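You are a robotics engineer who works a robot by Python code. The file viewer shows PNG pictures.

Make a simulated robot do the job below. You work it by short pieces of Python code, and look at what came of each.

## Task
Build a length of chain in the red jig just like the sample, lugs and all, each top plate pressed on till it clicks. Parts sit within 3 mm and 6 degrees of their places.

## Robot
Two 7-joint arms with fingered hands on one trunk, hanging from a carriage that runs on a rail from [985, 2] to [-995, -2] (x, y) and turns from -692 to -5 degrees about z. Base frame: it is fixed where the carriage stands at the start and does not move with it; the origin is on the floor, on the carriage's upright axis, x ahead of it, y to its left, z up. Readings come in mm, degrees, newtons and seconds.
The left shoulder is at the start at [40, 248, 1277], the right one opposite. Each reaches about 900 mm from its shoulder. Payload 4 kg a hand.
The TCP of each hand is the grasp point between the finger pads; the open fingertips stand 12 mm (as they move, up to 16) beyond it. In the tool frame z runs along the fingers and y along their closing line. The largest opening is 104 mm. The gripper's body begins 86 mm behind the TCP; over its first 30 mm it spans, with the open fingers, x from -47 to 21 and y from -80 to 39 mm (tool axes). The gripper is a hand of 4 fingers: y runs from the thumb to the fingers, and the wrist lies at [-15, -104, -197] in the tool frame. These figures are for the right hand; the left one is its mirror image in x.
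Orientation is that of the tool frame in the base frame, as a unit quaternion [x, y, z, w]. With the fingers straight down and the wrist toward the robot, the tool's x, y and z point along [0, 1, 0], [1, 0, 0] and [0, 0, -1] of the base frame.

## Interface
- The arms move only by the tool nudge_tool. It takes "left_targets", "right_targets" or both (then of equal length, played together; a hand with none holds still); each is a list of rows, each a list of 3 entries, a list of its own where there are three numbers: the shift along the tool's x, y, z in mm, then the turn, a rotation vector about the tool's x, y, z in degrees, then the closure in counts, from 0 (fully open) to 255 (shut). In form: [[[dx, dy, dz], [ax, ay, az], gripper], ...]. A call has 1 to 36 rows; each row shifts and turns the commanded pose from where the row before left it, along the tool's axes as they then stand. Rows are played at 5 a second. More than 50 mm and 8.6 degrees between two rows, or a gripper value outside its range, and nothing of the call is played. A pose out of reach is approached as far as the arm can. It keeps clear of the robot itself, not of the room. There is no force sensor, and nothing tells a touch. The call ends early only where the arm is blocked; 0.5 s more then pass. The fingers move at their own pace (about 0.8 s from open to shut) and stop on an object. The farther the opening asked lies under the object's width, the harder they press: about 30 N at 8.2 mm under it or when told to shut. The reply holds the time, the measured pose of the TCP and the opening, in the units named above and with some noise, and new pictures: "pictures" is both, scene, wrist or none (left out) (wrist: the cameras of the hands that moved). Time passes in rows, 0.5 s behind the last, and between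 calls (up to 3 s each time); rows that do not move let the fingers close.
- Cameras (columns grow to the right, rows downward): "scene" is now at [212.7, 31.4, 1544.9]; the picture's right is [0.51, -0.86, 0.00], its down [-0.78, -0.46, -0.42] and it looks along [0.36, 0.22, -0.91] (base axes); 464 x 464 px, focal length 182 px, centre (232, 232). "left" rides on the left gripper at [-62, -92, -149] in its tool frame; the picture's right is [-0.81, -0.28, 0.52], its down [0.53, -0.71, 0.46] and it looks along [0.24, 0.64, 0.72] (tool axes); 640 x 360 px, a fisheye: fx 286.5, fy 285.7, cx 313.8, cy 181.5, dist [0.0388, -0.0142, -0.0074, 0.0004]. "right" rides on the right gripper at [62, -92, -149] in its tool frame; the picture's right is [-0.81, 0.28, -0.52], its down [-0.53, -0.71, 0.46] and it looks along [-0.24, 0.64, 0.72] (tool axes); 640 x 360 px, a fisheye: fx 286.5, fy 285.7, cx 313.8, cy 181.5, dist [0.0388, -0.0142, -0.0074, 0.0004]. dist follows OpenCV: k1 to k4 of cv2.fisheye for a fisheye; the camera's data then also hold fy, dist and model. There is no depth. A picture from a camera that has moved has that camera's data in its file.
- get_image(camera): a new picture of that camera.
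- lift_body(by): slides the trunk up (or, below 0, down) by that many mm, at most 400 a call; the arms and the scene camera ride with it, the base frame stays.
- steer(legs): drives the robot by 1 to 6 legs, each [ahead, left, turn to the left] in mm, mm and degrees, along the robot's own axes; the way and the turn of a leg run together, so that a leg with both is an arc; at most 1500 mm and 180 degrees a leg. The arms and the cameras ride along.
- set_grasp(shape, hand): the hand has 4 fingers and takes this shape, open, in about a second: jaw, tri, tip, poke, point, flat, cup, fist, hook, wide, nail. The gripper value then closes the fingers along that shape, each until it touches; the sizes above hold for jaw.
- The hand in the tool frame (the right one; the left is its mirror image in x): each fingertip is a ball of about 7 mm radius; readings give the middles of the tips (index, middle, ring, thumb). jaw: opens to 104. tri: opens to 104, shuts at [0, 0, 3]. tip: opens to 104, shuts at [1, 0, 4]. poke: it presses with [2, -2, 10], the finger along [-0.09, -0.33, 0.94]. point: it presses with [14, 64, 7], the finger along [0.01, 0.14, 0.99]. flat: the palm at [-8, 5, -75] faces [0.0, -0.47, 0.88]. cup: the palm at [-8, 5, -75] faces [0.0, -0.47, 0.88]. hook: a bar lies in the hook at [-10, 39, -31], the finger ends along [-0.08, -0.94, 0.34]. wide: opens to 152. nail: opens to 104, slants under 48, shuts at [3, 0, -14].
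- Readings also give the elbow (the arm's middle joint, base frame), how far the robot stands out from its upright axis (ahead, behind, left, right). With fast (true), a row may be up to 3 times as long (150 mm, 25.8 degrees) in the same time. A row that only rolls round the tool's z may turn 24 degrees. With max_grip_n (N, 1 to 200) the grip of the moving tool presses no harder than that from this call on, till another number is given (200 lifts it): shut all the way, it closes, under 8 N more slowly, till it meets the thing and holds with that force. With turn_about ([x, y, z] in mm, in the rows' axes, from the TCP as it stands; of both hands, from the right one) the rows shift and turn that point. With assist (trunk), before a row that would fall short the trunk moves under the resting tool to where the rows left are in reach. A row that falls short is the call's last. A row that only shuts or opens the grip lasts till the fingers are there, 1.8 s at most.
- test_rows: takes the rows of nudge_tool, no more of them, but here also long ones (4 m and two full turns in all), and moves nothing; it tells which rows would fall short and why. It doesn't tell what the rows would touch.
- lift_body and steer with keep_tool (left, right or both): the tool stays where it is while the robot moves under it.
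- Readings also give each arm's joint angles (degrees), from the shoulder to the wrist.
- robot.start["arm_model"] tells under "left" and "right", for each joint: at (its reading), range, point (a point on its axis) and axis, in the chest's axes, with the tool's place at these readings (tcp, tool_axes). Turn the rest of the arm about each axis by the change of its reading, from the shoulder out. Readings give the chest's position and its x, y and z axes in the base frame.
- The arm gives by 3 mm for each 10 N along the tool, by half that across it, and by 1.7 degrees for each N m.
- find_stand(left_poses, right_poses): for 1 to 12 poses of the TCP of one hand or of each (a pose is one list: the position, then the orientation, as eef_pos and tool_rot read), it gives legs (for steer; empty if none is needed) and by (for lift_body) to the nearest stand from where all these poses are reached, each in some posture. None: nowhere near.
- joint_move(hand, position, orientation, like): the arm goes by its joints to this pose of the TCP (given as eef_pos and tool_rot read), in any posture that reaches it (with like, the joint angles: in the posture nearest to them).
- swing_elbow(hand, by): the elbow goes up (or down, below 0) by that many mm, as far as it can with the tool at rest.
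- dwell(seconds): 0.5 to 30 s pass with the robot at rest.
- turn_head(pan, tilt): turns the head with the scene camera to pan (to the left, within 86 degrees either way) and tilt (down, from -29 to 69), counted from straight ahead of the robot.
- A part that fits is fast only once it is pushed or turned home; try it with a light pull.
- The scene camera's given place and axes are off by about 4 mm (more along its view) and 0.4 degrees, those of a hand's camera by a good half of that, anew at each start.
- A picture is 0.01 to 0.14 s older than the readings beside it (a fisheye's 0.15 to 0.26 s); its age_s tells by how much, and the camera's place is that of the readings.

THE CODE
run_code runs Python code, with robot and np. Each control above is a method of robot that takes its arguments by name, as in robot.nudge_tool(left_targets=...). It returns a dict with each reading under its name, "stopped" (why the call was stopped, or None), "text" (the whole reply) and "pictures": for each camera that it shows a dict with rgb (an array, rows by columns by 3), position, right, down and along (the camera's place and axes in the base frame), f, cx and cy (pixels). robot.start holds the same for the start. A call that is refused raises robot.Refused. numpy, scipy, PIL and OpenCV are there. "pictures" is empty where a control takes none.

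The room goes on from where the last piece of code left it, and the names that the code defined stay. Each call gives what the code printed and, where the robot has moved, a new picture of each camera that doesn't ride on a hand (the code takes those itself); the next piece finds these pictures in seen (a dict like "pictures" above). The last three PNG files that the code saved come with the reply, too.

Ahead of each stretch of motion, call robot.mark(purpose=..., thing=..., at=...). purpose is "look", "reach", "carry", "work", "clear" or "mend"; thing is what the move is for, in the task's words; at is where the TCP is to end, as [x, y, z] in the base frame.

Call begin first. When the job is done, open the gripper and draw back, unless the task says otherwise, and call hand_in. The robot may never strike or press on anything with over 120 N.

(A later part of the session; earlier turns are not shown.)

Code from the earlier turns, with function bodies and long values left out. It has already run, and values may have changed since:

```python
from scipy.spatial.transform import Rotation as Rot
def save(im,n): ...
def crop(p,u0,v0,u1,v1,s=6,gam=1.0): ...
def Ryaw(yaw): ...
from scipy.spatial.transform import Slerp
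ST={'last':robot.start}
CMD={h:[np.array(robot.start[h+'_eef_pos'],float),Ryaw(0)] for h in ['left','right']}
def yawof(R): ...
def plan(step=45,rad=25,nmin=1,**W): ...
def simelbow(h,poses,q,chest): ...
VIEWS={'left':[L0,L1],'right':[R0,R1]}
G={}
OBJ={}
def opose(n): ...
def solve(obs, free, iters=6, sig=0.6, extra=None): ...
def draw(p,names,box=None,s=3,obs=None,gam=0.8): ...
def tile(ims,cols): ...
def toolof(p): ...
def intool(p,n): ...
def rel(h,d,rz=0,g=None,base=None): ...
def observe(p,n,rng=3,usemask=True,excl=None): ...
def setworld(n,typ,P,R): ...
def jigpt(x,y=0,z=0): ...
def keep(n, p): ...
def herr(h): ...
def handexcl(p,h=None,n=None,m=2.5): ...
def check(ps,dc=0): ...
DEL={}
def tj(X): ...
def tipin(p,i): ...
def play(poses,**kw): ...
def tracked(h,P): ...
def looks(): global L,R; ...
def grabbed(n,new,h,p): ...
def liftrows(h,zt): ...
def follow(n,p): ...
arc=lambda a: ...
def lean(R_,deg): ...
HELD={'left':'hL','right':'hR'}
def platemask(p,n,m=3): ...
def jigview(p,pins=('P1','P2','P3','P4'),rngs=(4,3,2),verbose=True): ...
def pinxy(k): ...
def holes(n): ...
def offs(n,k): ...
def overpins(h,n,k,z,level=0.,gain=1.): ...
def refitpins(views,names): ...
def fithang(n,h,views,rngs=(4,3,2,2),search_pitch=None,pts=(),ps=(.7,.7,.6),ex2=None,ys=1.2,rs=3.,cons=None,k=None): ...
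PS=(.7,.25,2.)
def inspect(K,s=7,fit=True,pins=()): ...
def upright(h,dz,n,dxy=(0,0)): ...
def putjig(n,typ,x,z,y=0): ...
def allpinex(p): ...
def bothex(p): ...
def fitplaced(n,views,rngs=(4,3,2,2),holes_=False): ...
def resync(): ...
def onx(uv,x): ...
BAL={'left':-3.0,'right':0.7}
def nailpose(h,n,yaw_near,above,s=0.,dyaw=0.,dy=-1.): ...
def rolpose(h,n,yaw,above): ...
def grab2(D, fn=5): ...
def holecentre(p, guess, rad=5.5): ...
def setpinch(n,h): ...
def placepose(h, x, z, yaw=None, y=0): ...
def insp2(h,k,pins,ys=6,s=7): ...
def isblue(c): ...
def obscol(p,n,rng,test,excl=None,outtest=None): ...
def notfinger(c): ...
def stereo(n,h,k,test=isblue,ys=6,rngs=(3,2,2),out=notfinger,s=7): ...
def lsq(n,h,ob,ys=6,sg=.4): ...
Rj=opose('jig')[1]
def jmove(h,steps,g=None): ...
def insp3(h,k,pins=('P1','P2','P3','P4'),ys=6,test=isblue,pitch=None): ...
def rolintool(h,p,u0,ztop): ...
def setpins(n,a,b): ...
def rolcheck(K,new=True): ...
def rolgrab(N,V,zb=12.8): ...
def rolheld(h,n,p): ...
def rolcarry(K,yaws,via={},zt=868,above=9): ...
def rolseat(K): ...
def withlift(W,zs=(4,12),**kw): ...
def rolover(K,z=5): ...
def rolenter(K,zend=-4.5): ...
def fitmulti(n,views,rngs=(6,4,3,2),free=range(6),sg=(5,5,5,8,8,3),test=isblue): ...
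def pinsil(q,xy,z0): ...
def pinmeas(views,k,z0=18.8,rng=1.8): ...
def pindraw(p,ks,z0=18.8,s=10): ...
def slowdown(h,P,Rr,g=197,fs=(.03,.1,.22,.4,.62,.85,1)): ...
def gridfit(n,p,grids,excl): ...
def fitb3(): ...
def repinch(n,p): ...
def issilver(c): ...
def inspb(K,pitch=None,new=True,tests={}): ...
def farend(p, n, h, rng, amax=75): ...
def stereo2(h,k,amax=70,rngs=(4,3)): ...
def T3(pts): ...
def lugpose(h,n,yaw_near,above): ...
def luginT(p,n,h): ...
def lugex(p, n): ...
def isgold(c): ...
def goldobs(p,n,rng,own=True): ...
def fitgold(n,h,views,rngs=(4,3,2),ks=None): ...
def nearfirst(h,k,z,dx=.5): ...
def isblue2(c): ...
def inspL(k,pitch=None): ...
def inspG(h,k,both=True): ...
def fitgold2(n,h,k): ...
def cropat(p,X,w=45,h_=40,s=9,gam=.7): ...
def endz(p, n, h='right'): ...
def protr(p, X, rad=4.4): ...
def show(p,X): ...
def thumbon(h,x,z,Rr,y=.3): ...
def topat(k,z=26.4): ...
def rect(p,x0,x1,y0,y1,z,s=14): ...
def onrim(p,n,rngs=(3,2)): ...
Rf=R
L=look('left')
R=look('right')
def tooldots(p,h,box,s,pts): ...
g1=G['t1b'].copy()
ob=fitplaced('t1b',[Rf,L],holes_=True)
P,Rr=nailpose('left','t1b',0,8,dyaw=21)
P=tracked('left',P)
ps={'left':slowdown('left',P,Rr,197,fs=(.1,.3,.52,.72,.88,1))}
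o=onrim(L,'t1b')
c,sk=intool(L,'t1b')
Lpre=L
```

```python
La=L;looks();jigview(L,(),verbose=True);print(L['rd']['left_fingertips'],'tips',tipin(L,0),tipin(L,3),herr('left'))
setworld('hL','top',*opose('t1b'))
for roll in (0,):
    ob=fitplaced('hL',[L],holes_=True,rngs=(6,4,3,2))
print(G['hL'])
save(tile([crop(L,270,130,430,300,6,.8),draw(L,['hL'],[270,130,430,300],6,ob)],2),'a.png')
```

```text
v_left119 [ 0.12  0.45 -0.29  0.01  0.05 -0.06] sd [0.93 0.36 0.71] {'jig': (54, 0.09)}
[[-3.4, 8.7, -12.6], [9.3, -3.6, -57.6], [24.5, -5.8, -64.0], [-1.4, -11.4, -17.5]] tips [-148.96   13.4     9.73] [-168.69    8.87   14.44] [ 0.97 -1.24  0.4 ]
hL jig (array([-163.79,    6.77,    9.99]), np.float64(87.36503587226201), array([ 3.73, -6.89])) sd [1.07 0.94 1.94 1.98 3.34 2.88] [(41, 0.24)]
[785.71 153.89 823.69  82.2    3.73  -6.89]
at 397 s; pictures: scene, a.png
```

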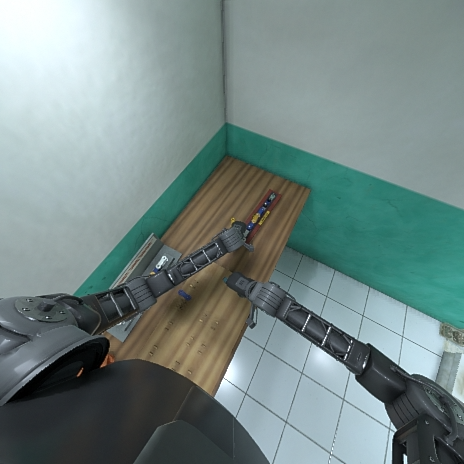

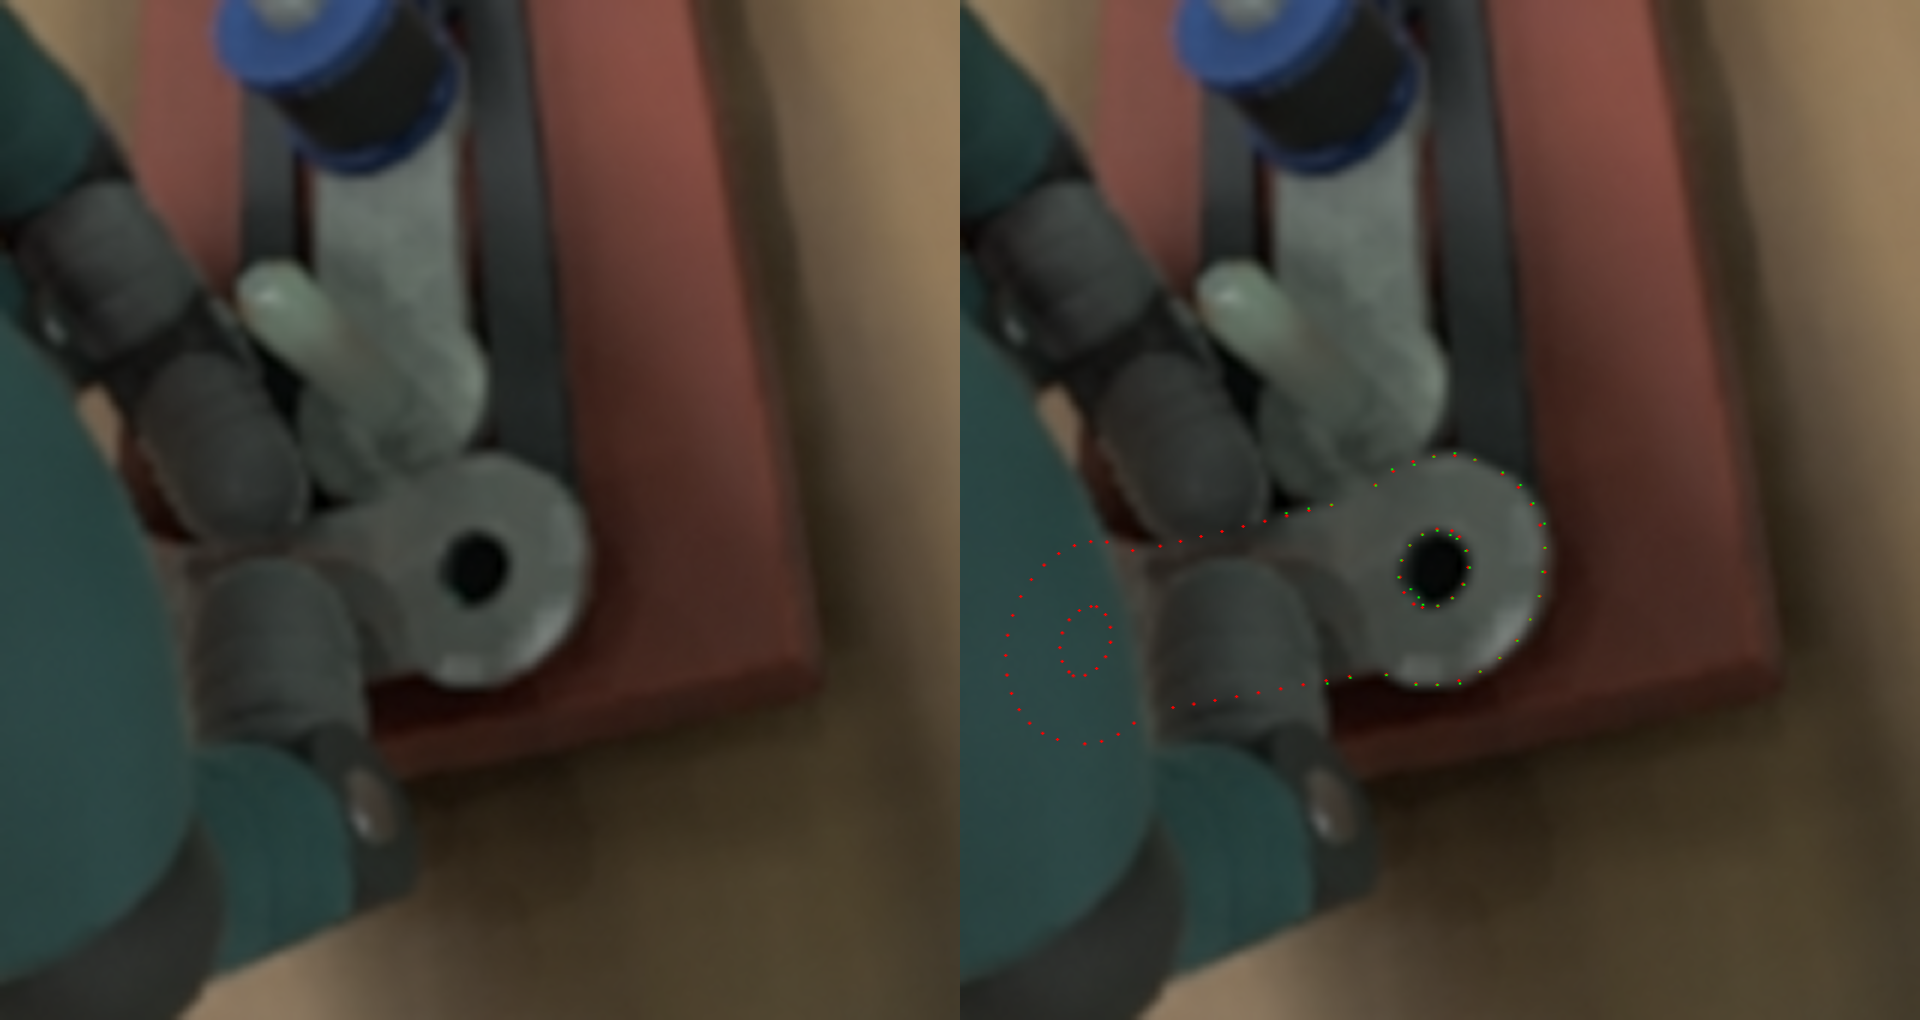

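```python
robot.mark(purpose='mend',thing='top plate',at=(CMD['left'][0]+herr('left')+[0,0,4]).round(0).tolist())
play({'left':[rel('left',[0,.5,-3.5],g=215),rel('left',[0,1,-7],g=197),rel('left',[0,1,-7],g=197)]},max_grip_n=5);looks();jigview(L,('P1',))
o=onrim(L,'t1b',(6,4,3,2));c,sk=intool(L,'t1b');print(tj(opose('t1b')[0]),'intool',c-DEL['left'],sk,'tips',tipin(L,0),tipin(L,3),herr('left'),L['rd']['left_fingertips'])
save(draw(L,['t1b','P1'],[270,130,430,300],7,[o]),'a.png')
```

```text
left t 397.5 pos [793.4 162.7 815.3] err [ 1.02  0.01 -2.07] yaw 13.6 rerr [ 0.06 -0.48  0.38] gap 24.3 elb [365.9, 299.2, 1033.7] q [7.1, 12.4, -25.8, 90.4, -11.8, -63.7, 46.1]
v_left120 [-0.49  1.64  1.35  0.04  0.04 -0.07] sd [0.54 0.36 0.58] {'jig': (57, 0.12), 'P1': (32, 0.41)}
t1b [787.56 156.94 816.    86.3    0.     0.  ] 46 0.2
[-162.21    9.97    2.3 ] intool [-2.1  -4.71 -0.71] 17.16527266930835 tips [-139.73   16.52   15.79] [-176.15    3.08   16.67] [-0.29 -1.83 -2.02] [[-3.1, 18.8, -14.0], [8.1, -4.0, -47.0], [25.3, -6.9, -56.0], [-4.2, -20.0, -15.2]]
at 398 s; pictures: scene, a.png
```

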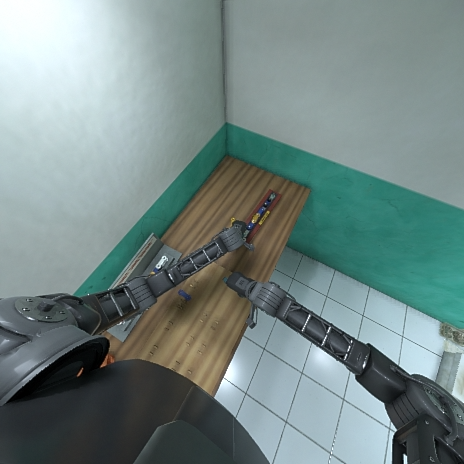

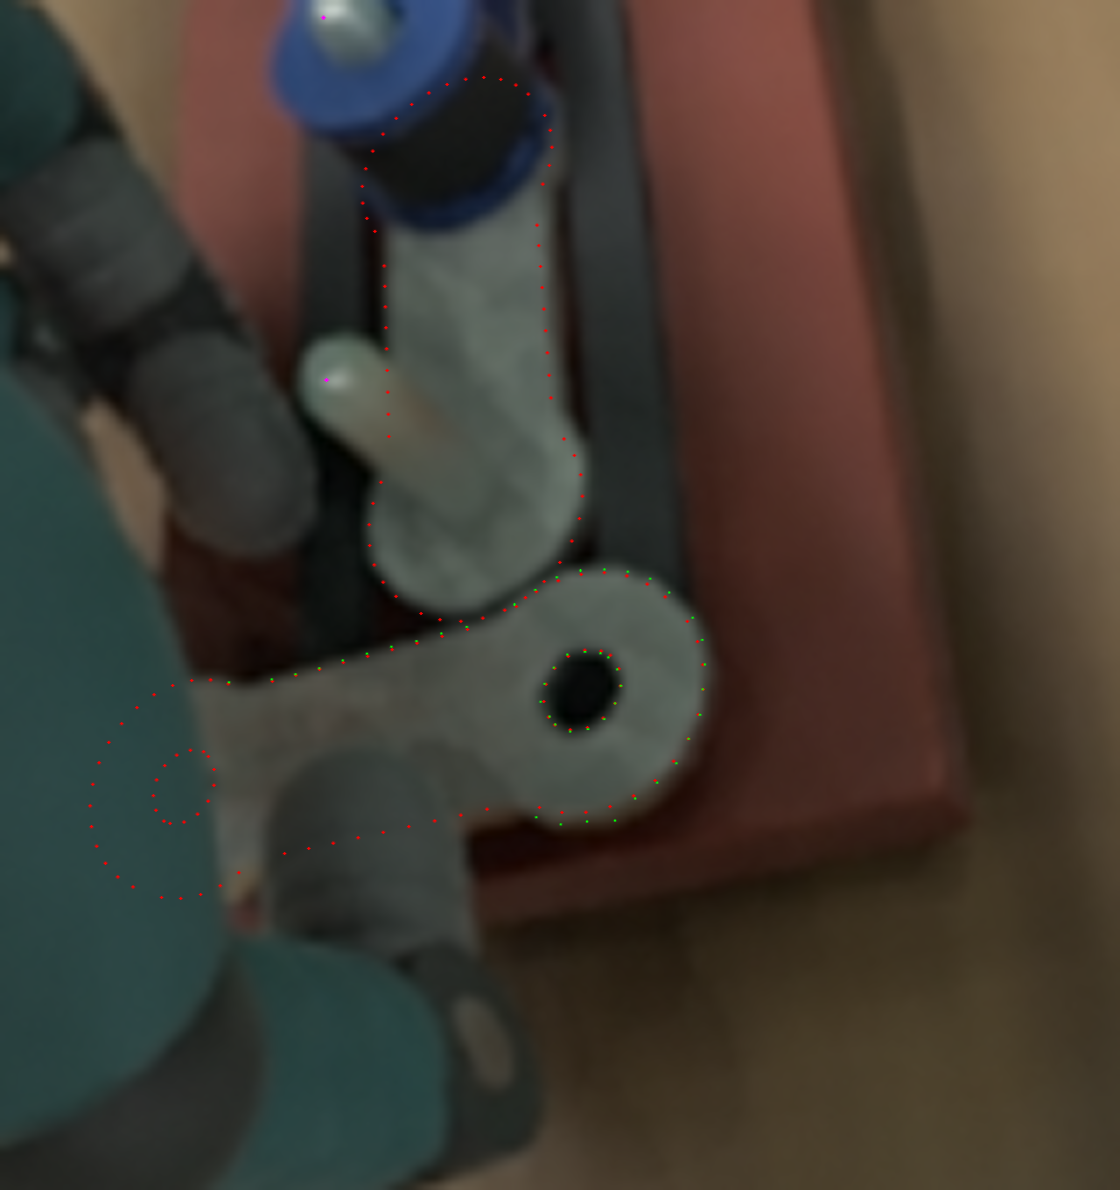

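```python
for p in VIEWS['left']:
    if 'rd' in p and p['rd'].get('left_shape')=='nail':
        P_,Rt=toolof(p)
        if P_[2]<816 or p['id']>=116:
            t=np.array(p['rd']['left_fingertips']);print(p['id'],P_.round(1),'gap',p['rd']['left_finger_gap'],t[0],t[3],'z',(P_+Rt@t[0])[2].round(1),(P_+Rt@t[3])[2].round(1),'tilt',np.degrees(Rt[2,1]).round(2),'herr z',(P_-p['cmd'][0])[2].round(1))
```

```text
3 [535.  111.6 814.1] gap 24.3 [ -1.6  19.5 -14.5] [ -1.8 -19.7 -15.6] z 828.6 829.8 tilt -0.14 herr z 1.1
4 [535.1 111.4 811.7] gap 24.3 [ -1.6  19.5 -14.5] [ -1.8 -19.7 -15.6] z 826.2 827.3 tilt -0.06 herr z -1.3
5 [535.8 111.5 802.2] gap 24.4 [ -1.6  19.5 -14.5] [ -1.8 -19.7 -15.6] z 816.7 817.8 tilt -0.04 herr z 0.2
6 [538.  109.8 802.4] gap 13.3 [ -2.9  10.9 -14.3] [ -1.9 -18.1 -14.6] z 816.8 816.9 tilt 0.25 herr z 1.9
9 [989.8 125.3 813.3] gap 11.4 [ -2.7  11.8 -12.6] [ -2.1 -15.3 -14.1] z 826.5 826.6 tilt 2.89 herr z -0.1
10 [990.6 127.4 810.2] gap 11.8 [ -2.7  11.8 -12.6] [ -2.1 -15.3 -14.1] z 823.4 823.5 tilt 2.96 herr z 1.9
32 [699.7  82.2 801.2] gap 24.2 [ -2.   18.8 -14.3] [ -2.2 -20.3 -15. ] z 815.5 816.3 tilt -0.15 herr z 1.7
33 [699.3  83.1 793.3] gap 11.6 [ -3.3  11.9 -13.2] [ -2.1 -17.1 -14.8] z 806.5 808.1 tilt -0.12 herr z 3.6
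43 [1032.8  123.3  814.7] gap 11.3 [ -3.2   9.2 -14.3] [ -1.3 -16.9 -15. ] z 829.0 829.7 tilt -0.03 herr z 0.6
44 [1033.4  125.7  813.5] gap 11.3 [ -3.2   9.2 -14.3] [ -1.3 -16.9 -15. ] z 827.8 828.5 tilt -0.08 herr z -0.6
80 [338.4 269.4 813.7] gap 24.0 [ -1.9  18.9 -14.5] [ -2.2 -19.6 -14.8] z 828.2 828.5 tilt -0.02 herr z 1.3
81 [339.9 269.9 801.9] gap 11.5 [ -4.2  10.1 -13.7] [ -2.7 -16.7 -14.3] z 815.5 816.1 tilt 0.0 herr z 2.3
82 [340.  270.  800.9] gap 20.2 [ -4.5  15.7 -14. ] [ -3.5 -19.8 -14.5] z 814.9 815.3 tilt 0.18 herr z 2.1
83 [341.5 273.  801.5] gap 11.7 [ -3.9  12.  -13.6] [ -3.5 -15.3 -15. ] z 815.1 816.4 tilt 0.12 herr z 2.7
85 [337.9 273.7 806.3] gap 23.1 [ -1.5  18.9 -12.6] [ -1.9 -19.8 -15.1] z 818.9 821.5 tilt -0.15 herr z 1.7
86 [337.1 275.  798.9] gap 12.6 [ -3.   12.8 -13.4] [ -3.3 -15.4 -15.6] z 812.2 814.5 tilt -0.1 herr z 2.4
93 [288.3 285.6 810.9] gap 23.1 [ -1.8  19.3 -14.3] [ -2.5 -19.3 -15.8] z 825.3 826.6 tilt 0.29 herr z -1.0
94 [290.1 286.7 798.6] gap 11.7 [ -3.1  11.6 -14. ] [ -3.6 -14.7 -15.4] z 812.7 813.9 tilt 0.33 herr z -0.4
95 [289.4 304.7 792.5] gap 22.8 [ -1.6  19.1 -13.1] [ -1.9 -19.5 -14.9] z 805.7 807.3 tilt 0.34 herr z -3.6
96 [287.8 305.1 792. ] gap 12.6 [ -4.4  12.9 -14.6] [ -2.6 -15.2 -14.8] z 806.6 806.6 tilt 0.39 herr z -2.8
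116 [792.8 166.4 881.6] gap 22.9 [ -2.4  19.2 -13.5] [ -2.9 -18.6 -15.4] z 895.2 896.8 tilt 0.47 herr z -2.2
117 [790.1 160.4 817.2] gap 22.9 [ -2.4  19.2 -13.5] [ -2.9 -18.6 -15.4] z 830.9 832.5 tilt 0.39 herr z -2.2
118 [790.6 161.3 810.7] gap 8.4 [ -3.4   9.1 -14.2] [ -2.4 -11.8 -16.8] z 824.9 827.4 tilt 0.48 herr z 0.3
119 [792.4 161.2 810.8] gap 6.1 [ -3.4   8.7 -12.6] [ -1.4 -11.4 -17.5] z 823.4 828.2 tilt 0.54 herr z 0.4
120 [792.1 160.9 815.3] gap 24.4 [ -3.1  18.8 -14. ] [ -4.2 -20.  -15.2] z 829.5 830.4 tilt 0.49 herr z -2.0
at 398 s; pictures: none, as the robot has not moved
```

```python
h='left';Pw,Rw=toolof(L);e=herr(h);C_=opose('t1b')[0]
Ru=Ryaw(yawof(CMD[h][1])-4)
Pu=C_-Ru@(np.array([BAL[h],-2.3,0])+DEL[h]*[1,1,0]);Pu[2]=808.3
piv=np.array([-3,14,-7.5]);Rt_=Ru@Rot.from_euler('x',-5.5,degrees=True).as_matrix();Pt=Pu+Ru@piv-Rt_@piv
print('target',Pt,'now',Pw,[tj(Pt+Rt_@np.array(t)).round(1) for t in ([-3,20.4,-14],[-3,-21.3,-15.2],[-3,12,-13.8],[-3,-15.3,-15])])
Pc=Pt-e
ps={'left':[(Pc+[0,0,7.5],Rt_,189),(Pc+[0,0,6],Rt_,189),(Pc+[0,0,2.5],Rt_,189),(Pc,Rt_,189)]}
robot.mark(purpose='mend',thing='top plate',at=Pt.round(0).tolist())
play(ps,max_grip_n=5);looks();jigview(L,('P1',))
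o=onrim(L,'t1b',(4,3,2));c,sk=intool(L,'t1b');print(tj(opose('t1b')[0]),'intool',c-DEL['left'],sk,'tips',tipin(L,0),tipin(L,3),herr('left'),L['rd']['left_fingertips'])
save(draw(L,['t1b','P1'],[270,130,430,300],7,[o]),'a.png')
```

```text
target [790.61 161.14 806.99] now [792.09 160.86 815.35] [array([-140.4,   16.2,    9.2]), array([-180.7,    5.9,    6.4]), array([-148.5,   14.2,    8.2]), array([-174.9,    7.4,    6.8])]
left t 399.2 pos [790.2 162.6 808.7] err [-0.7  -0.37 -0.31] yaw 9.5 rerr [ 0.32 -0.58  0.25] gap 26.6 elb [354.1, 313.1, 1033.1] q [4.1, 14.4, -27.0, 91.4, -15.6, -56.0, 47.2]
v_left121 [ 0.68  0.16  0.57  0.02  0.08 -0.19] sd [1.01 0.35 0.69] {'jig': (55, 0.13), 'P1': (8, 0.34)}
t1b [788.79 156.83 816.    86.21   0.     0.  ] 48 0.22
[-160.98    9.98    2.3 ] intool [-3.97 -2.03 -8.46] 13.206050677884264 tips [-139.71   17.66   10.02] [-180.28    6.84    6.78] [ 0.6  -0.98 -1.11] [[-1.9, 21.2, -13.7], [8.1, -4.0, -47.0], [25.3, -6.9, -56.0], [-2.1, -20.9, -15.0]]
at 400 s; pictures: scene, a.png
```

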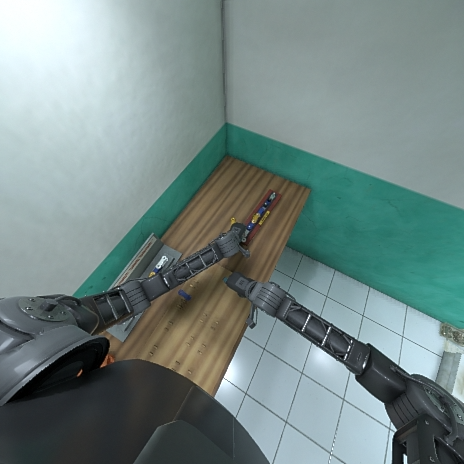

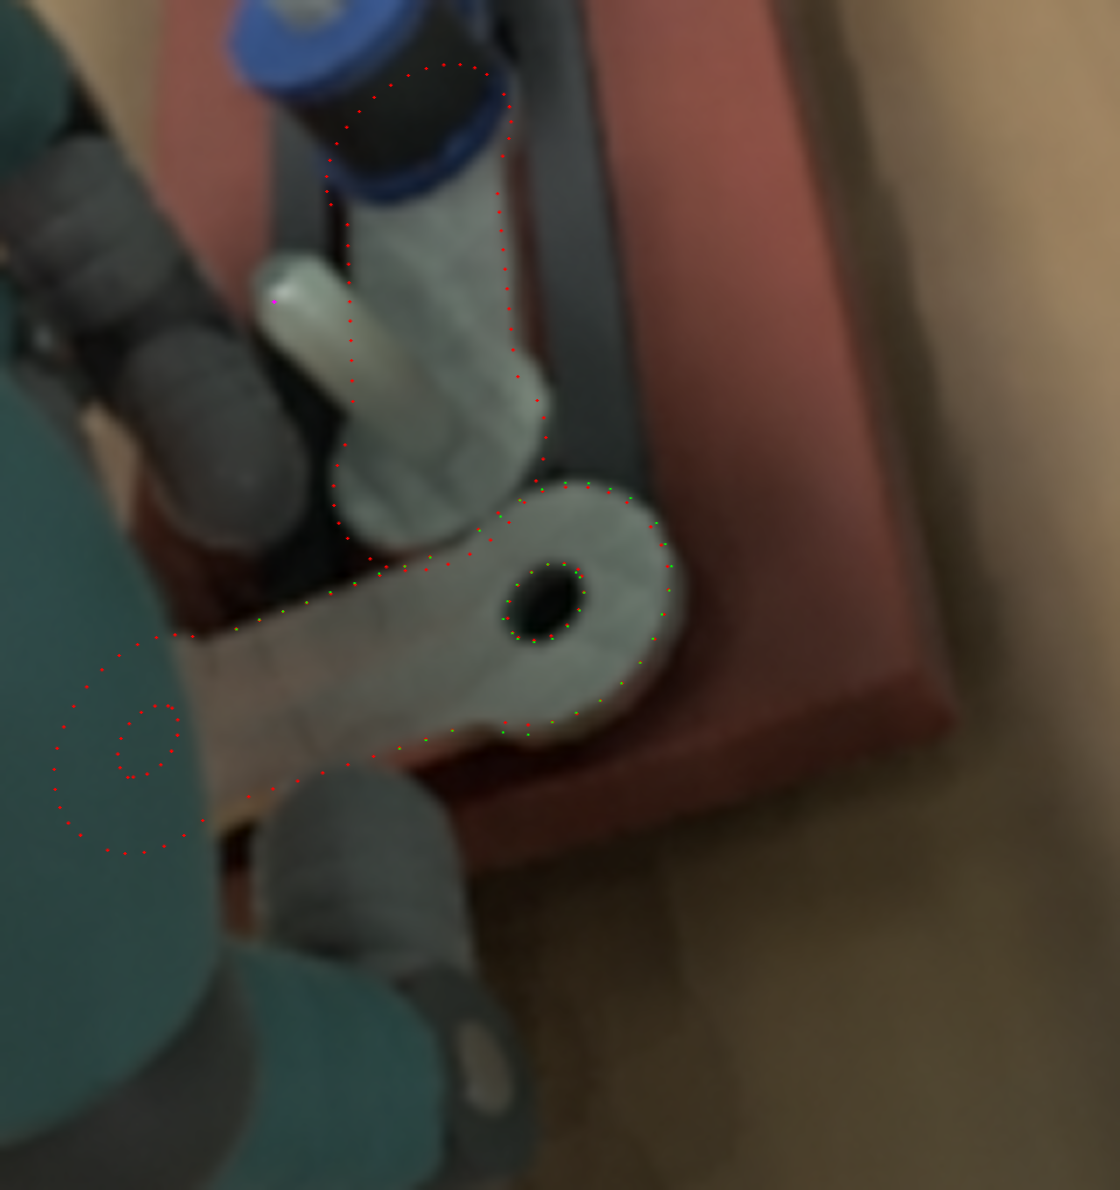

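```python
Lpre=L
play({'left':[rel('left',[-.6,0,.5]),rel('left',[-.6,0,.5],g=255)]},max_grip_n=5);looks();jigview(L,())
print(L['rd']['left_finger_gap'],L['rd']['left_fingertips'],'tips',tipin(L,0),tipin(L,3),herr('left'))
setworld('hL','top',*opose('t1b'));G['hL'][3]+=5
for rng in (7,5,3,2):
    o=observe(L,'hL',rng,False,handexcl(L,'left','hL'));solve([o],{'hL':([0,1,3],None,5)},2)
c,sk=intool(L,'hL');print(G['hL'],c-DEL['left'],sk)
save(tile([crop(Lpre,270,130,430,300,6,.8),draw(L,['hL'],[270,130,430,300],6,[o])],2),'a.png')
```

```text
left t 400.6 pos [791.9 162.4 809.1] err [0.86 0.01 0.59] yaw 9.5 rerr [ 0.16 -0.59  0.25] gap 17.5 elb [353.7, 314.2, 1030.1] q [4.1, 14.3, -27.0, 91.4, -15.7, -56.0, 47.3]
v_left122 [ 0.25 -0.17 -0.04 -0.    0.02 -0.01] sd [1.01 0.36 0.7 ] {'jig': (52, 0.08)}
14.0 [[-3.0, 12.8, -13.3], [8.4, -4.2, -50.1], [24.8, -7.2, -58.0], [-3.3, -15.2, -16.4]] tips [-147.07   13.01   10.31] [-174.26    5.63   10.36] [ 0.72 -1.88  0.97]
[791.53 156.45 816.    88.41   0.     0.  ] [-3.29  0.42 -6.59] 10.905674647045714
at 401 s; pictures: scene, a.png
```

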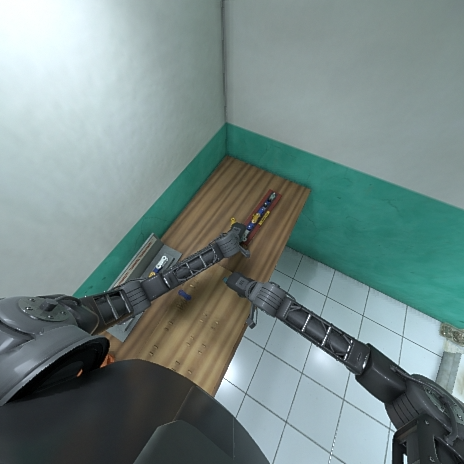

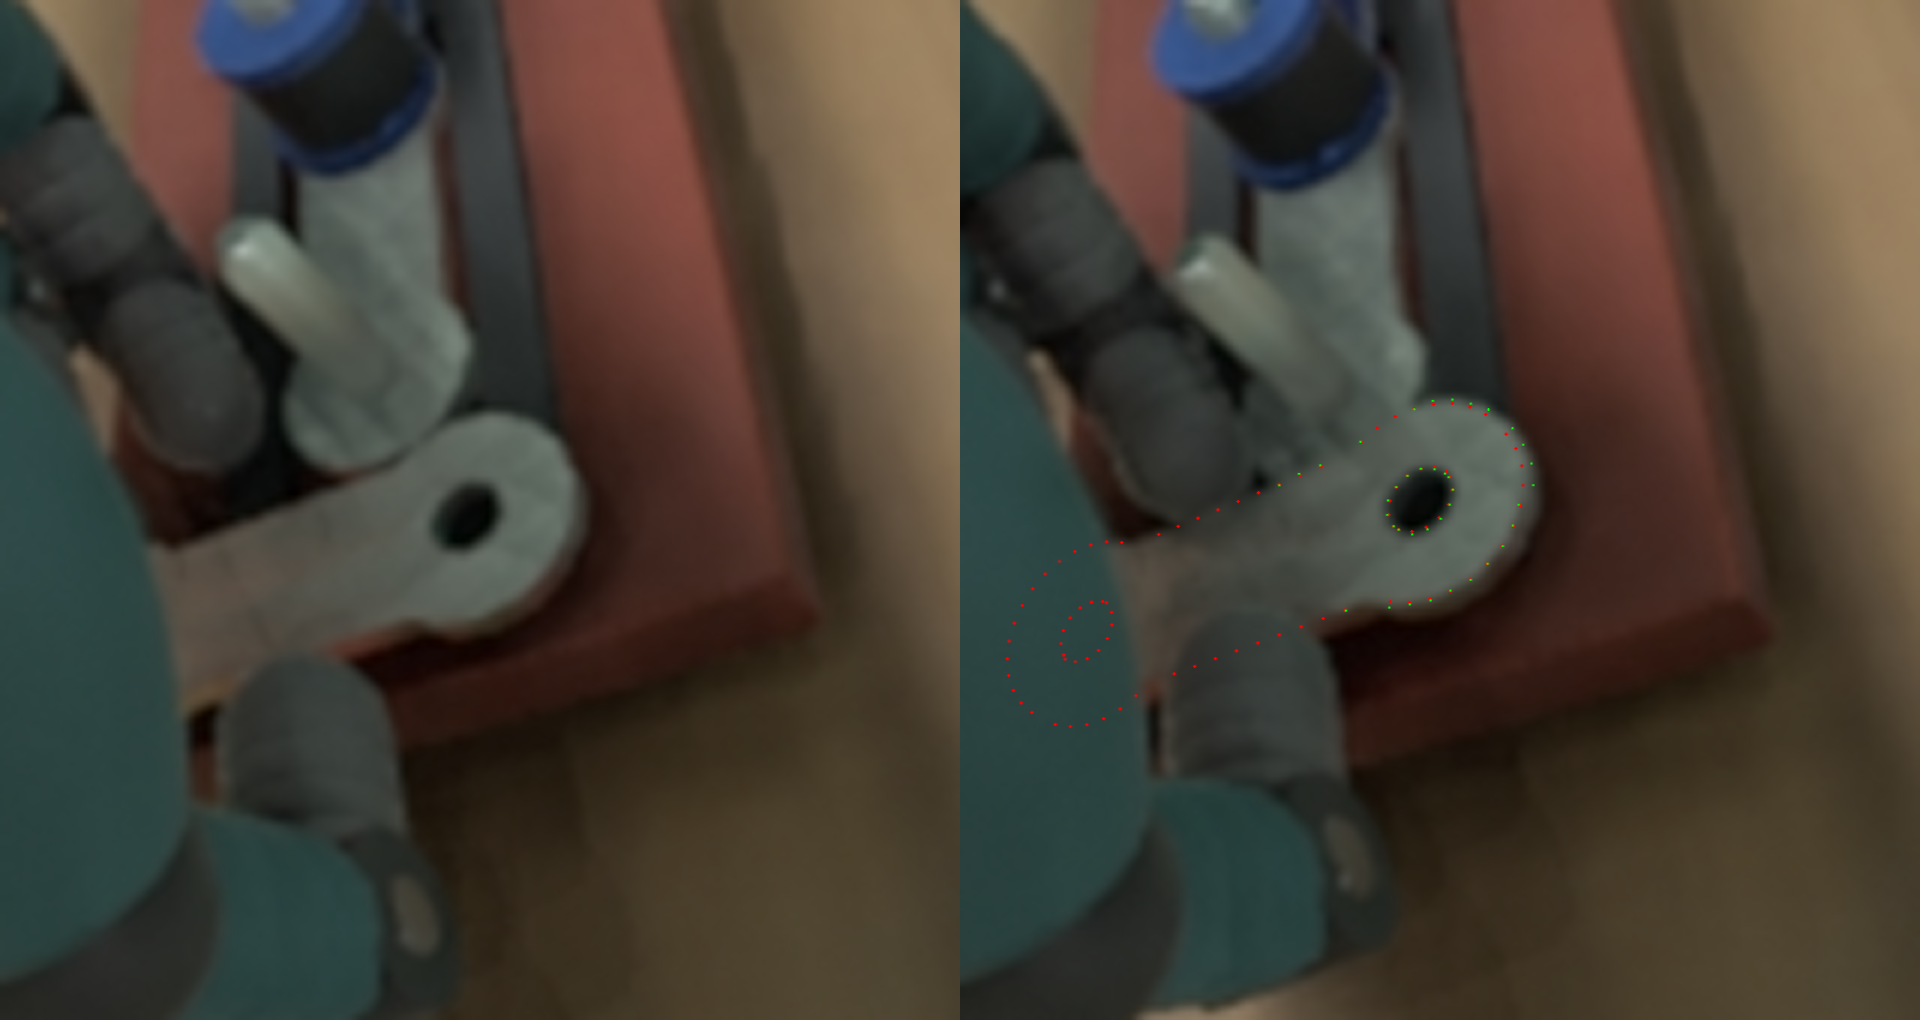

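```python
Lpre=L;looks();jigview(L,())
print(L['rd']['left_finger_gap'],L['rd']['left_fingertips'],'tips',tipin(L,0),tipin(L,3),herr('left'))
for rng in (4,3,2):
    o=observe(L,'hL',rng,False,handexcl(L,'left','hL'));solve([o],{'hL':([0,1,3],None,5)},2)
c,sk=intool(L,'hL');print(G['hL'],c-DEL['left'],sk)
save(tile([crop(Lpre,270,130,430,300,6,.8),draw(L,['hL'],[270,130,430,300],6,[o])],2),'a.png')
```

```text
v_left123 [-0.18  0.14 -0.92  0.    0.06 -0.01] sd [1.01 0.35 0.7 ] {'jig': (54, 0.09)}
12.9 [[-4.0, 12.4, -12.9], [8.1, -4.0, -55.4], [24.5, -6.1, -63.0], [-3.3, -15.2, -16.4]] tips [-147.79   12.17    9.47] [-174.89    5.86    9.97] [ 0.11 -1.61  0.59]
[791.61 156.05 816.    89.23   0.     0.  ] [-4.07  1.03 -6.92] 10.066781059556575
at 402 s; pictures: scene, a.png
```

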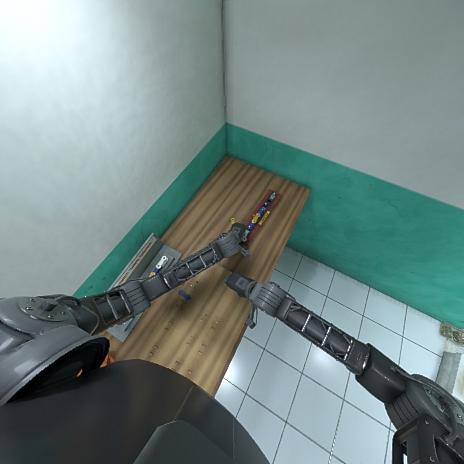

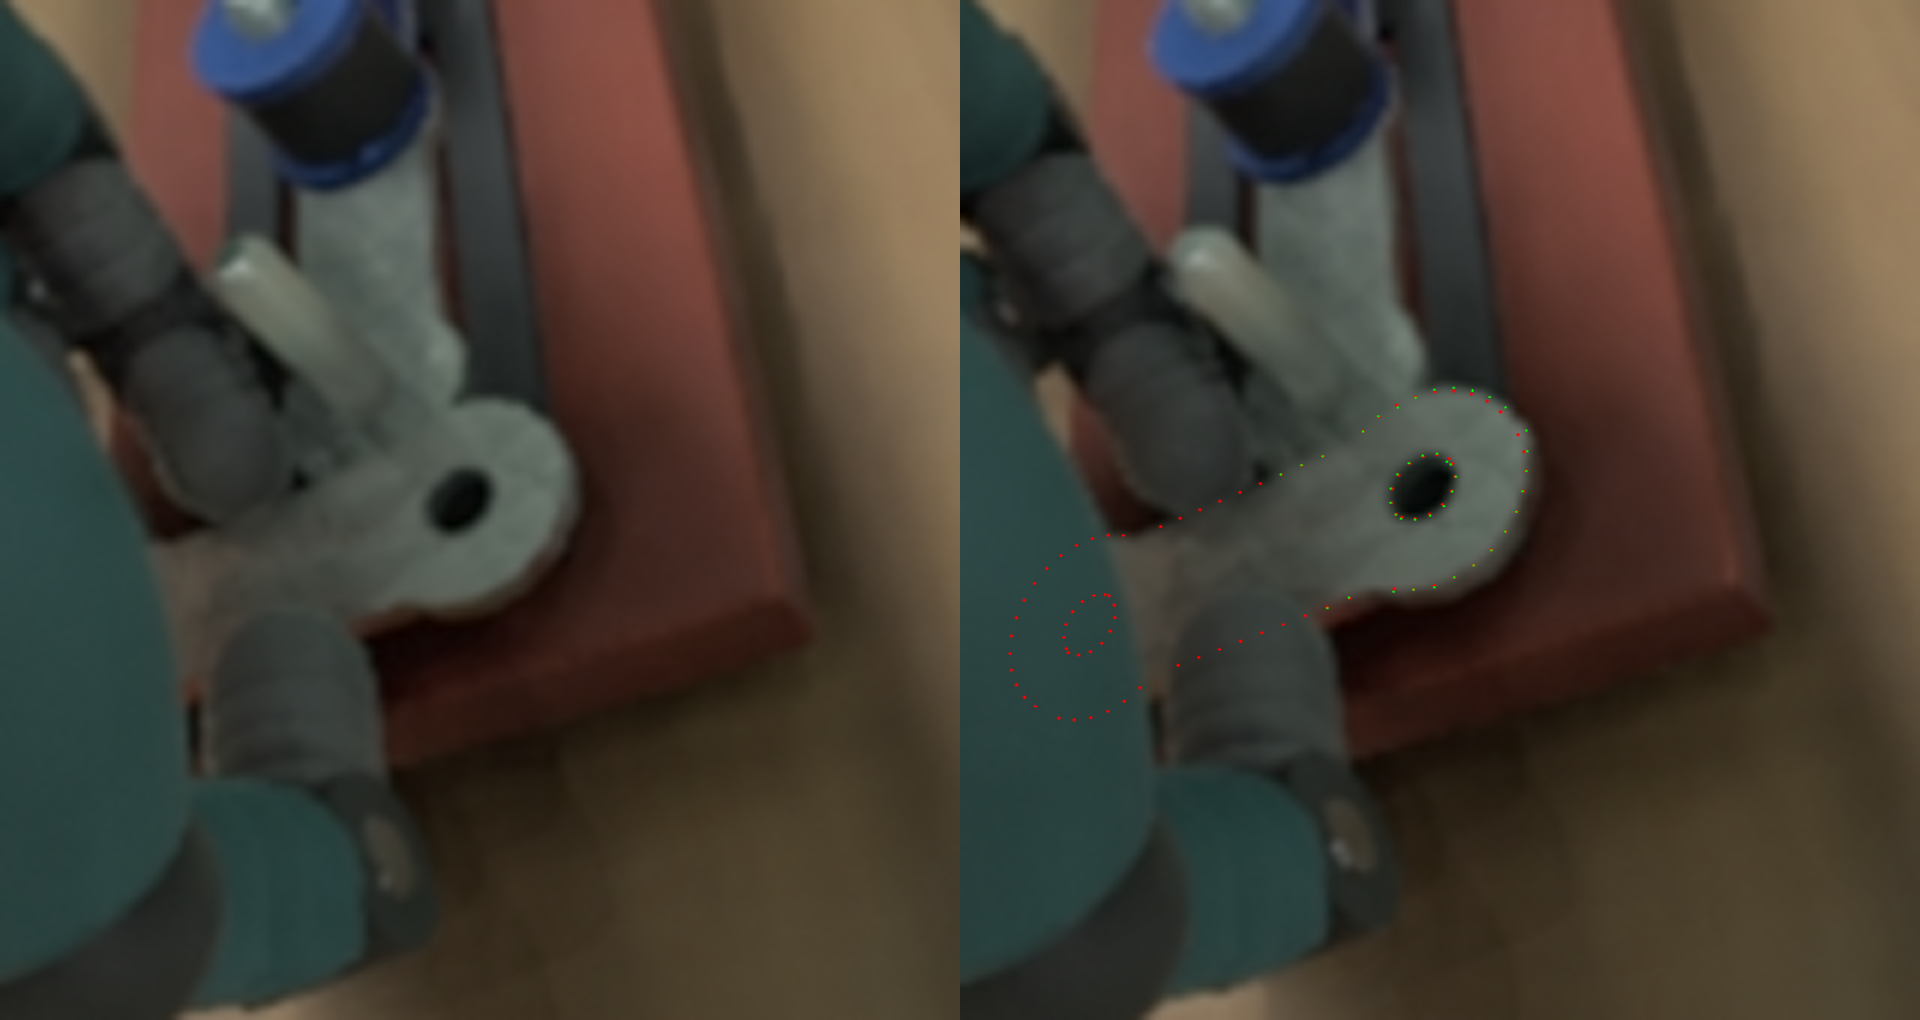

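```python
G['hL'][2]+=1.5;G['hL'][:2]-=1.5*Rj[:2,0];keep('hL',L);setpinch('hL','left');HELD['left']='hL'
ob=fithang('hL','left',[L],ps=(1.5,1.5,2.),ys=12,rs=12);repinch('hL',L);print(OBJ['hL']['tool'])
P0,R0=CMD['left']
robot.mark(purpose='mend',thing='top plate',at=(P0+herr('left')+[0,0,40]).round(0).tolist())
play({'left':[(P0+[0,0,z]-Rj[:,0]*d,R0,255) for z,d in ((3,0),(7,.5),(13,1),(22,1.5),(32,1.5),(40,1.5))]},max_grip_n=5);looks();jigview(L,('P1',))
print(L['rd']['left_finger_gap'],L['rd']['left_fingertips'])
follow('hL',L);ob=fithang('hL','left',[L],ps=PS,ys=10,rs=10,search_pitch=range(-30,31,3))
save(tile([crop(L,270,130,430,300,6,.8),draw(L,['hL'],[270,130,430,300],6,ob)],2),'a.png')
```

```text
hL pinch at [0.65 0.25 1.2 ]
hL [790.24 155.15 817.68  88.58   1.34   0.4 ] sd [0.99 0.64 1.27 2.36 2.48 1.78] [(41, 0.16)] pinch now [-4.71 -0.62 -9.91] y axis [10.74 -6.44]
(array([-5.38, -0.88, -8.74]), array([[ 0.98,  0.19,  0.03],
       [ 0.18, -0.98,  0.12],
       [ 0.05, -0.11, -0.99]]))
left t 403.3 pos [790.2 162.  847. ] err [ 0.65 -0.52 -1.51] yaw 9.3 rerr [ 0.32 -0.41  0.09] gap 11.6 elb [352.2, 315.0, 1032.2] q [4.1, 15.1, -26.2, 97.9, -13.4, -61.9, 44.5]
v_left124 [-0.48  0.05  0.64  0.    0.03 -0.1 ] sd [0.37 0.38 0.61] {'jig': (71, 0.1), 'P1': (18, 0.86)}
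11.8 [[-4.0, 12.4, -12.9], [7.9, -2.8, -56.7], [25.7, -4.5, -65.0], [-3.0, -14.9, -14.1]]
hL [788.89 155.21 854.29  90.61  -0.21  -2.41] sd [0.29 0.48 0.77 2.48 2.96 2.03] [(35, 0.2)] pinch now [-4.56 -0.65 -8.81] y axis [ 8.76 -3.58]
at 404 s; pictures: scene, a.png
```

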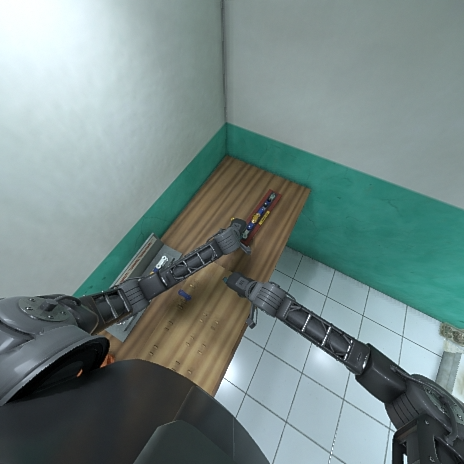

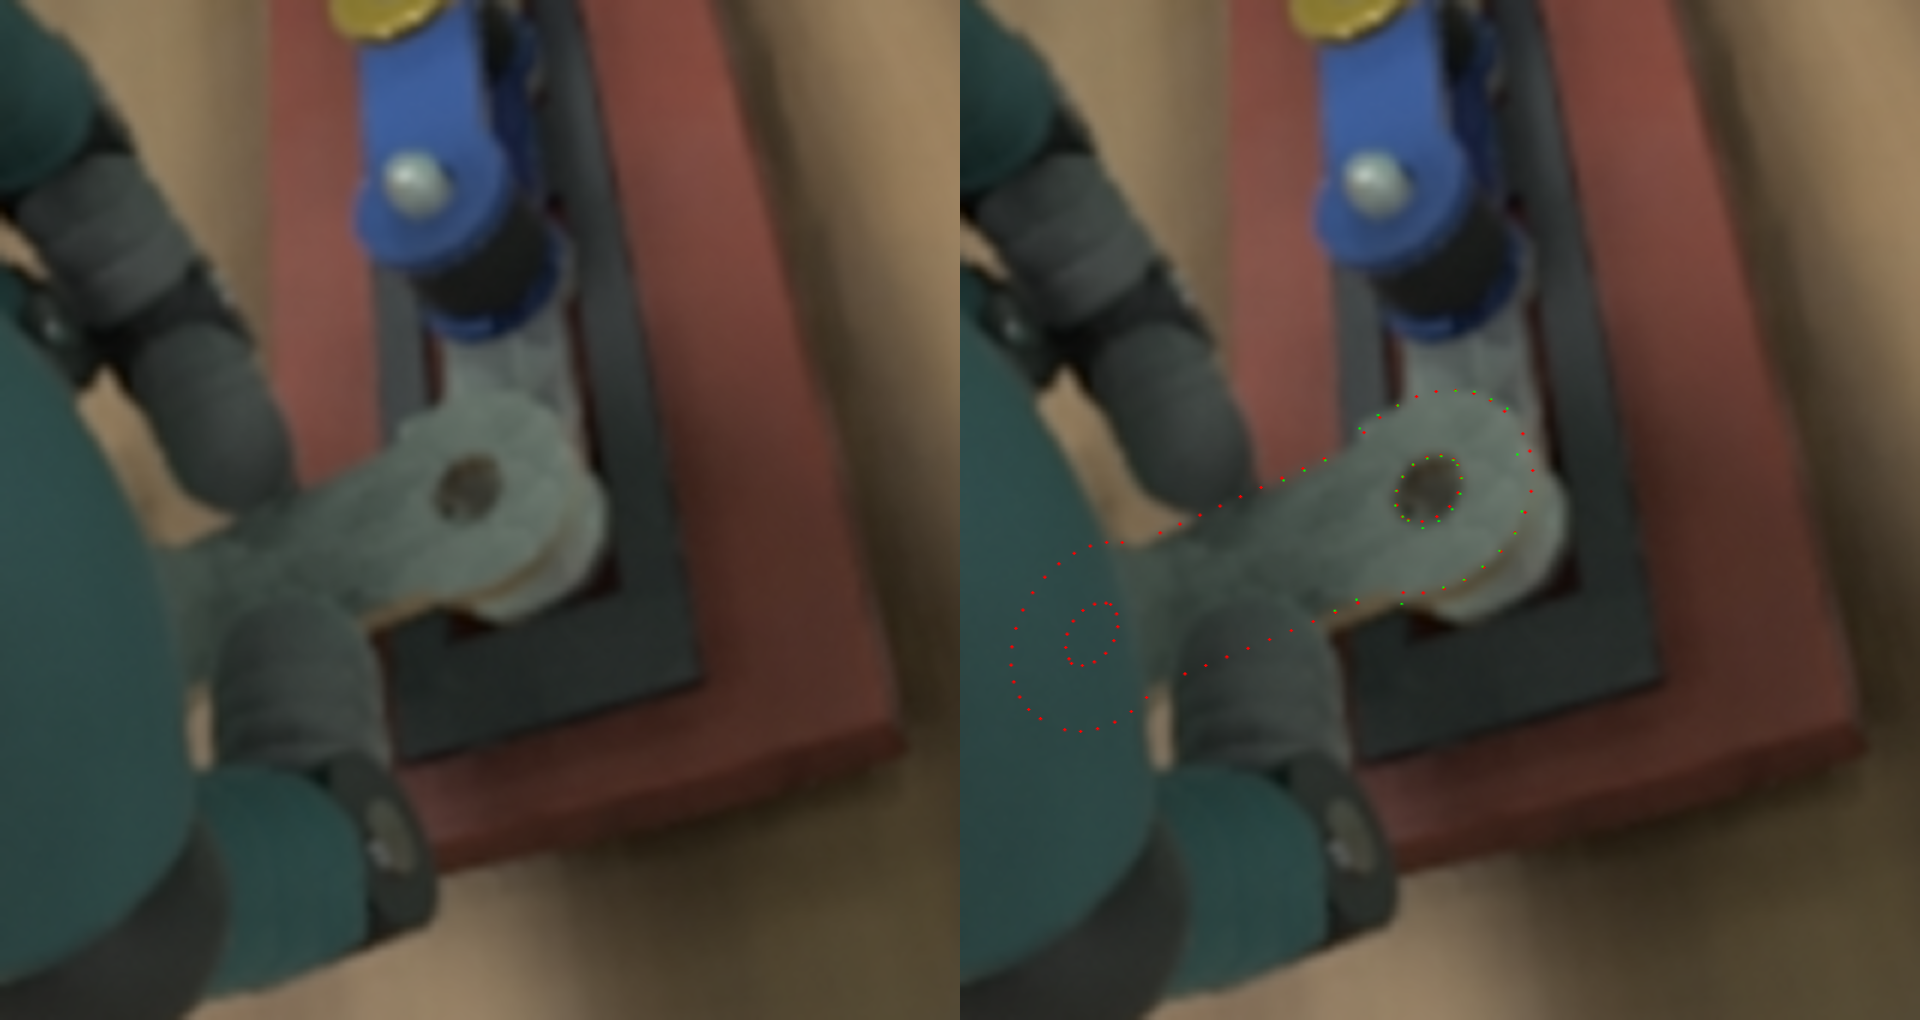

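```python
repinch('hL',L)
P,Rr=placepose('left',-120.3,37.5,y=.4);print(yawof(Rr))
c=OBJ['hL']['tool'][0];Rr2=Rr@Rot.from_euler('x',-3,degrees=True).as_matrix();P=P+Rr@c-Rr2@c;P=tracked('left',P);Rr=Rr2
P0=CMD['left'][0]
Pr=jigpt(-300,0,42)-herr('right')
ps=plan(step=30,rad=20,nmin=15,left=[((P0+P)/2+[0,0,5],Slerp([0,1],Rot.from_matrix([CMD['left'][1],Rr]))(.5).as_matrix(),255),(P,Rr,255)],right=[(Pr,Ryaw(84),197)])
check(ps)
```

```text
-86.41710854006594
left q [ 40.  22. -44.  54.  81. -68. -80.] elb [511.0, 347.0, 1126.0] max elbow y 404.0 ikerr 0.0
right q [ 53.   9. -93.  81.  60. -40. -10.] elb [551.0, -267.0, 1149.0] max elbow y -267.0 ikerr 0.0
rows 15 clear [43. 35. 31. 28. 29. 30. 32. 34. 38. 43. 48. 55. 61. 67. 70.]
every row is in reach
at 404 s; pictures: scene
```

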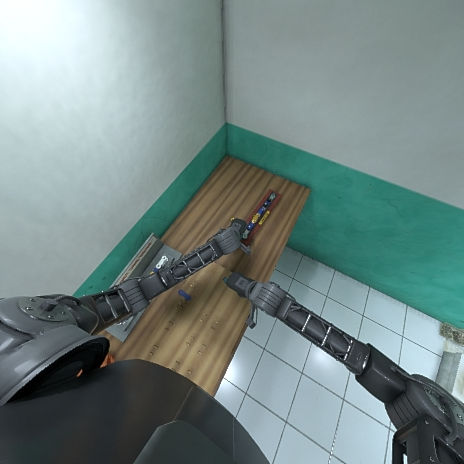

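```python
E,q=simelbow('left',ps['left'],np.array(ST['last']['left_joint angles']),np.array(ST['last']['chest position']));print([e[0][1] for e in E])
robot.mark(purpose='carry',thing='top plate',at=(P+herr('left')).round(0).tolist())
r=play({h:v[:6] for h,v in ps.items()},max_grip_n=5);print(r['stands out'])
rest={h:v[6:] for h,v in ps.items()}
E,q=simelbow('left',rest['left'],np.array(ST['last']['left_joint angles']),np.array(ST['last']['chest position']));print([e[0][1] for e in E])
if max(e[0][1] for e in E)<412 and r['left_finger_gap']>8:
    play(rest,max_grip_n=5);looks()
    for p in (L,R): jigview(p,('P1',) if p is L else ())
    follow('hL',L);ob=fithang('hL','left',[L],ps=PS,ys=10,rs=6,search_pitch=range(-30,31,3));offs('hL',0)
    save(tile([cropat(L,opose('hL')[0],60,55,7),cropat(R,opose('hL')[0],60,55,7),draw(L,['hL'],None,7,ob),draw(R,['hL'],None,7)],2),'a.png')
```

```text
[325.0, 342.0, 358.0, 373.0, 386.0, 396.0, 402.0, 404.0, 402.0, 396.0, 388.0, 378.0, 366.0, 354.0, 347.0]
left t 406.1 pos [807.7 153.9 849.1] err [ 0.47 -1.44 -2.15] yaw -28.8 rerr [ 0.19 -0.41  0.39] gap 11.8 elb [404.1, 400.1, 1078.5] q [15.6, 31.6, -36.1, 92.5, 29.6, -46.0, 6.2]
right t 406.1 pos [598.7 100.1 870.7] err [ 4.99 -2.73  4.81] yaw 81.9 rerr [ 0.32 -0.37  0.13] gap 24.1 elb [529.7, -342.9, 1144.6] q [50.9, 21.1, -93.7, 99.8, 50.2, -42.7, 0.1]
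[598.0, 94.0, 485.0, 397.0]
[403.0, 405.0, 403.0, 397.0, 389.0, 378.0, 366.0, 354.0, 348.0]
left t 408.5 pos [832.3 145.3 844.4] err [-1.32  0.68 -0.92] yaw -86.1 rerr [ 0.38 -0.46  0.33] gap 11.8 elb [514.8, 357.7, 1131.0] q [39.9, 25.4, -46.9, 57.8, 84.6, -64.9, -78.1]
right t 408.5 pos [649.3 157.7 856.8] err [ 3.79 -4.71  4.53] yaw 84.2 rerr [ 0.33 -0.25  0.16] gap 24.1 elb [545.1, -272.9, 1151.4] q [52.9, 8.0, -92.8, 80.1, 62.0, -40.3, -12.6]
v_left125 [ 0.42 -0.89 -0.1  -0.01  0.01  0.05] sd [0.36 0.52 0.91] {'jig': (65, 0.09), 'P1': (26, 0.45)}
v_right131 [-0.23 -0.16 -0.52 -0.01  0.    0.04] sd [0.93 0.57 0.83] {'jig': (48, 0.12)}
hL [828.11 144.94 849.98  -4.05   2.09  -1.34] sd [0.45 0.26 0.7  2.05 2.57 1.77] [(41, 0.18)] pinch now [-4.61 -0.69 -7.92] y axis [ 7.89 -1.38]
hL holes minus pin tips [-0.23  0.58  9.22] [-0.27  1.06  7.76]
at 409 s; pictures: scene, a.png
```

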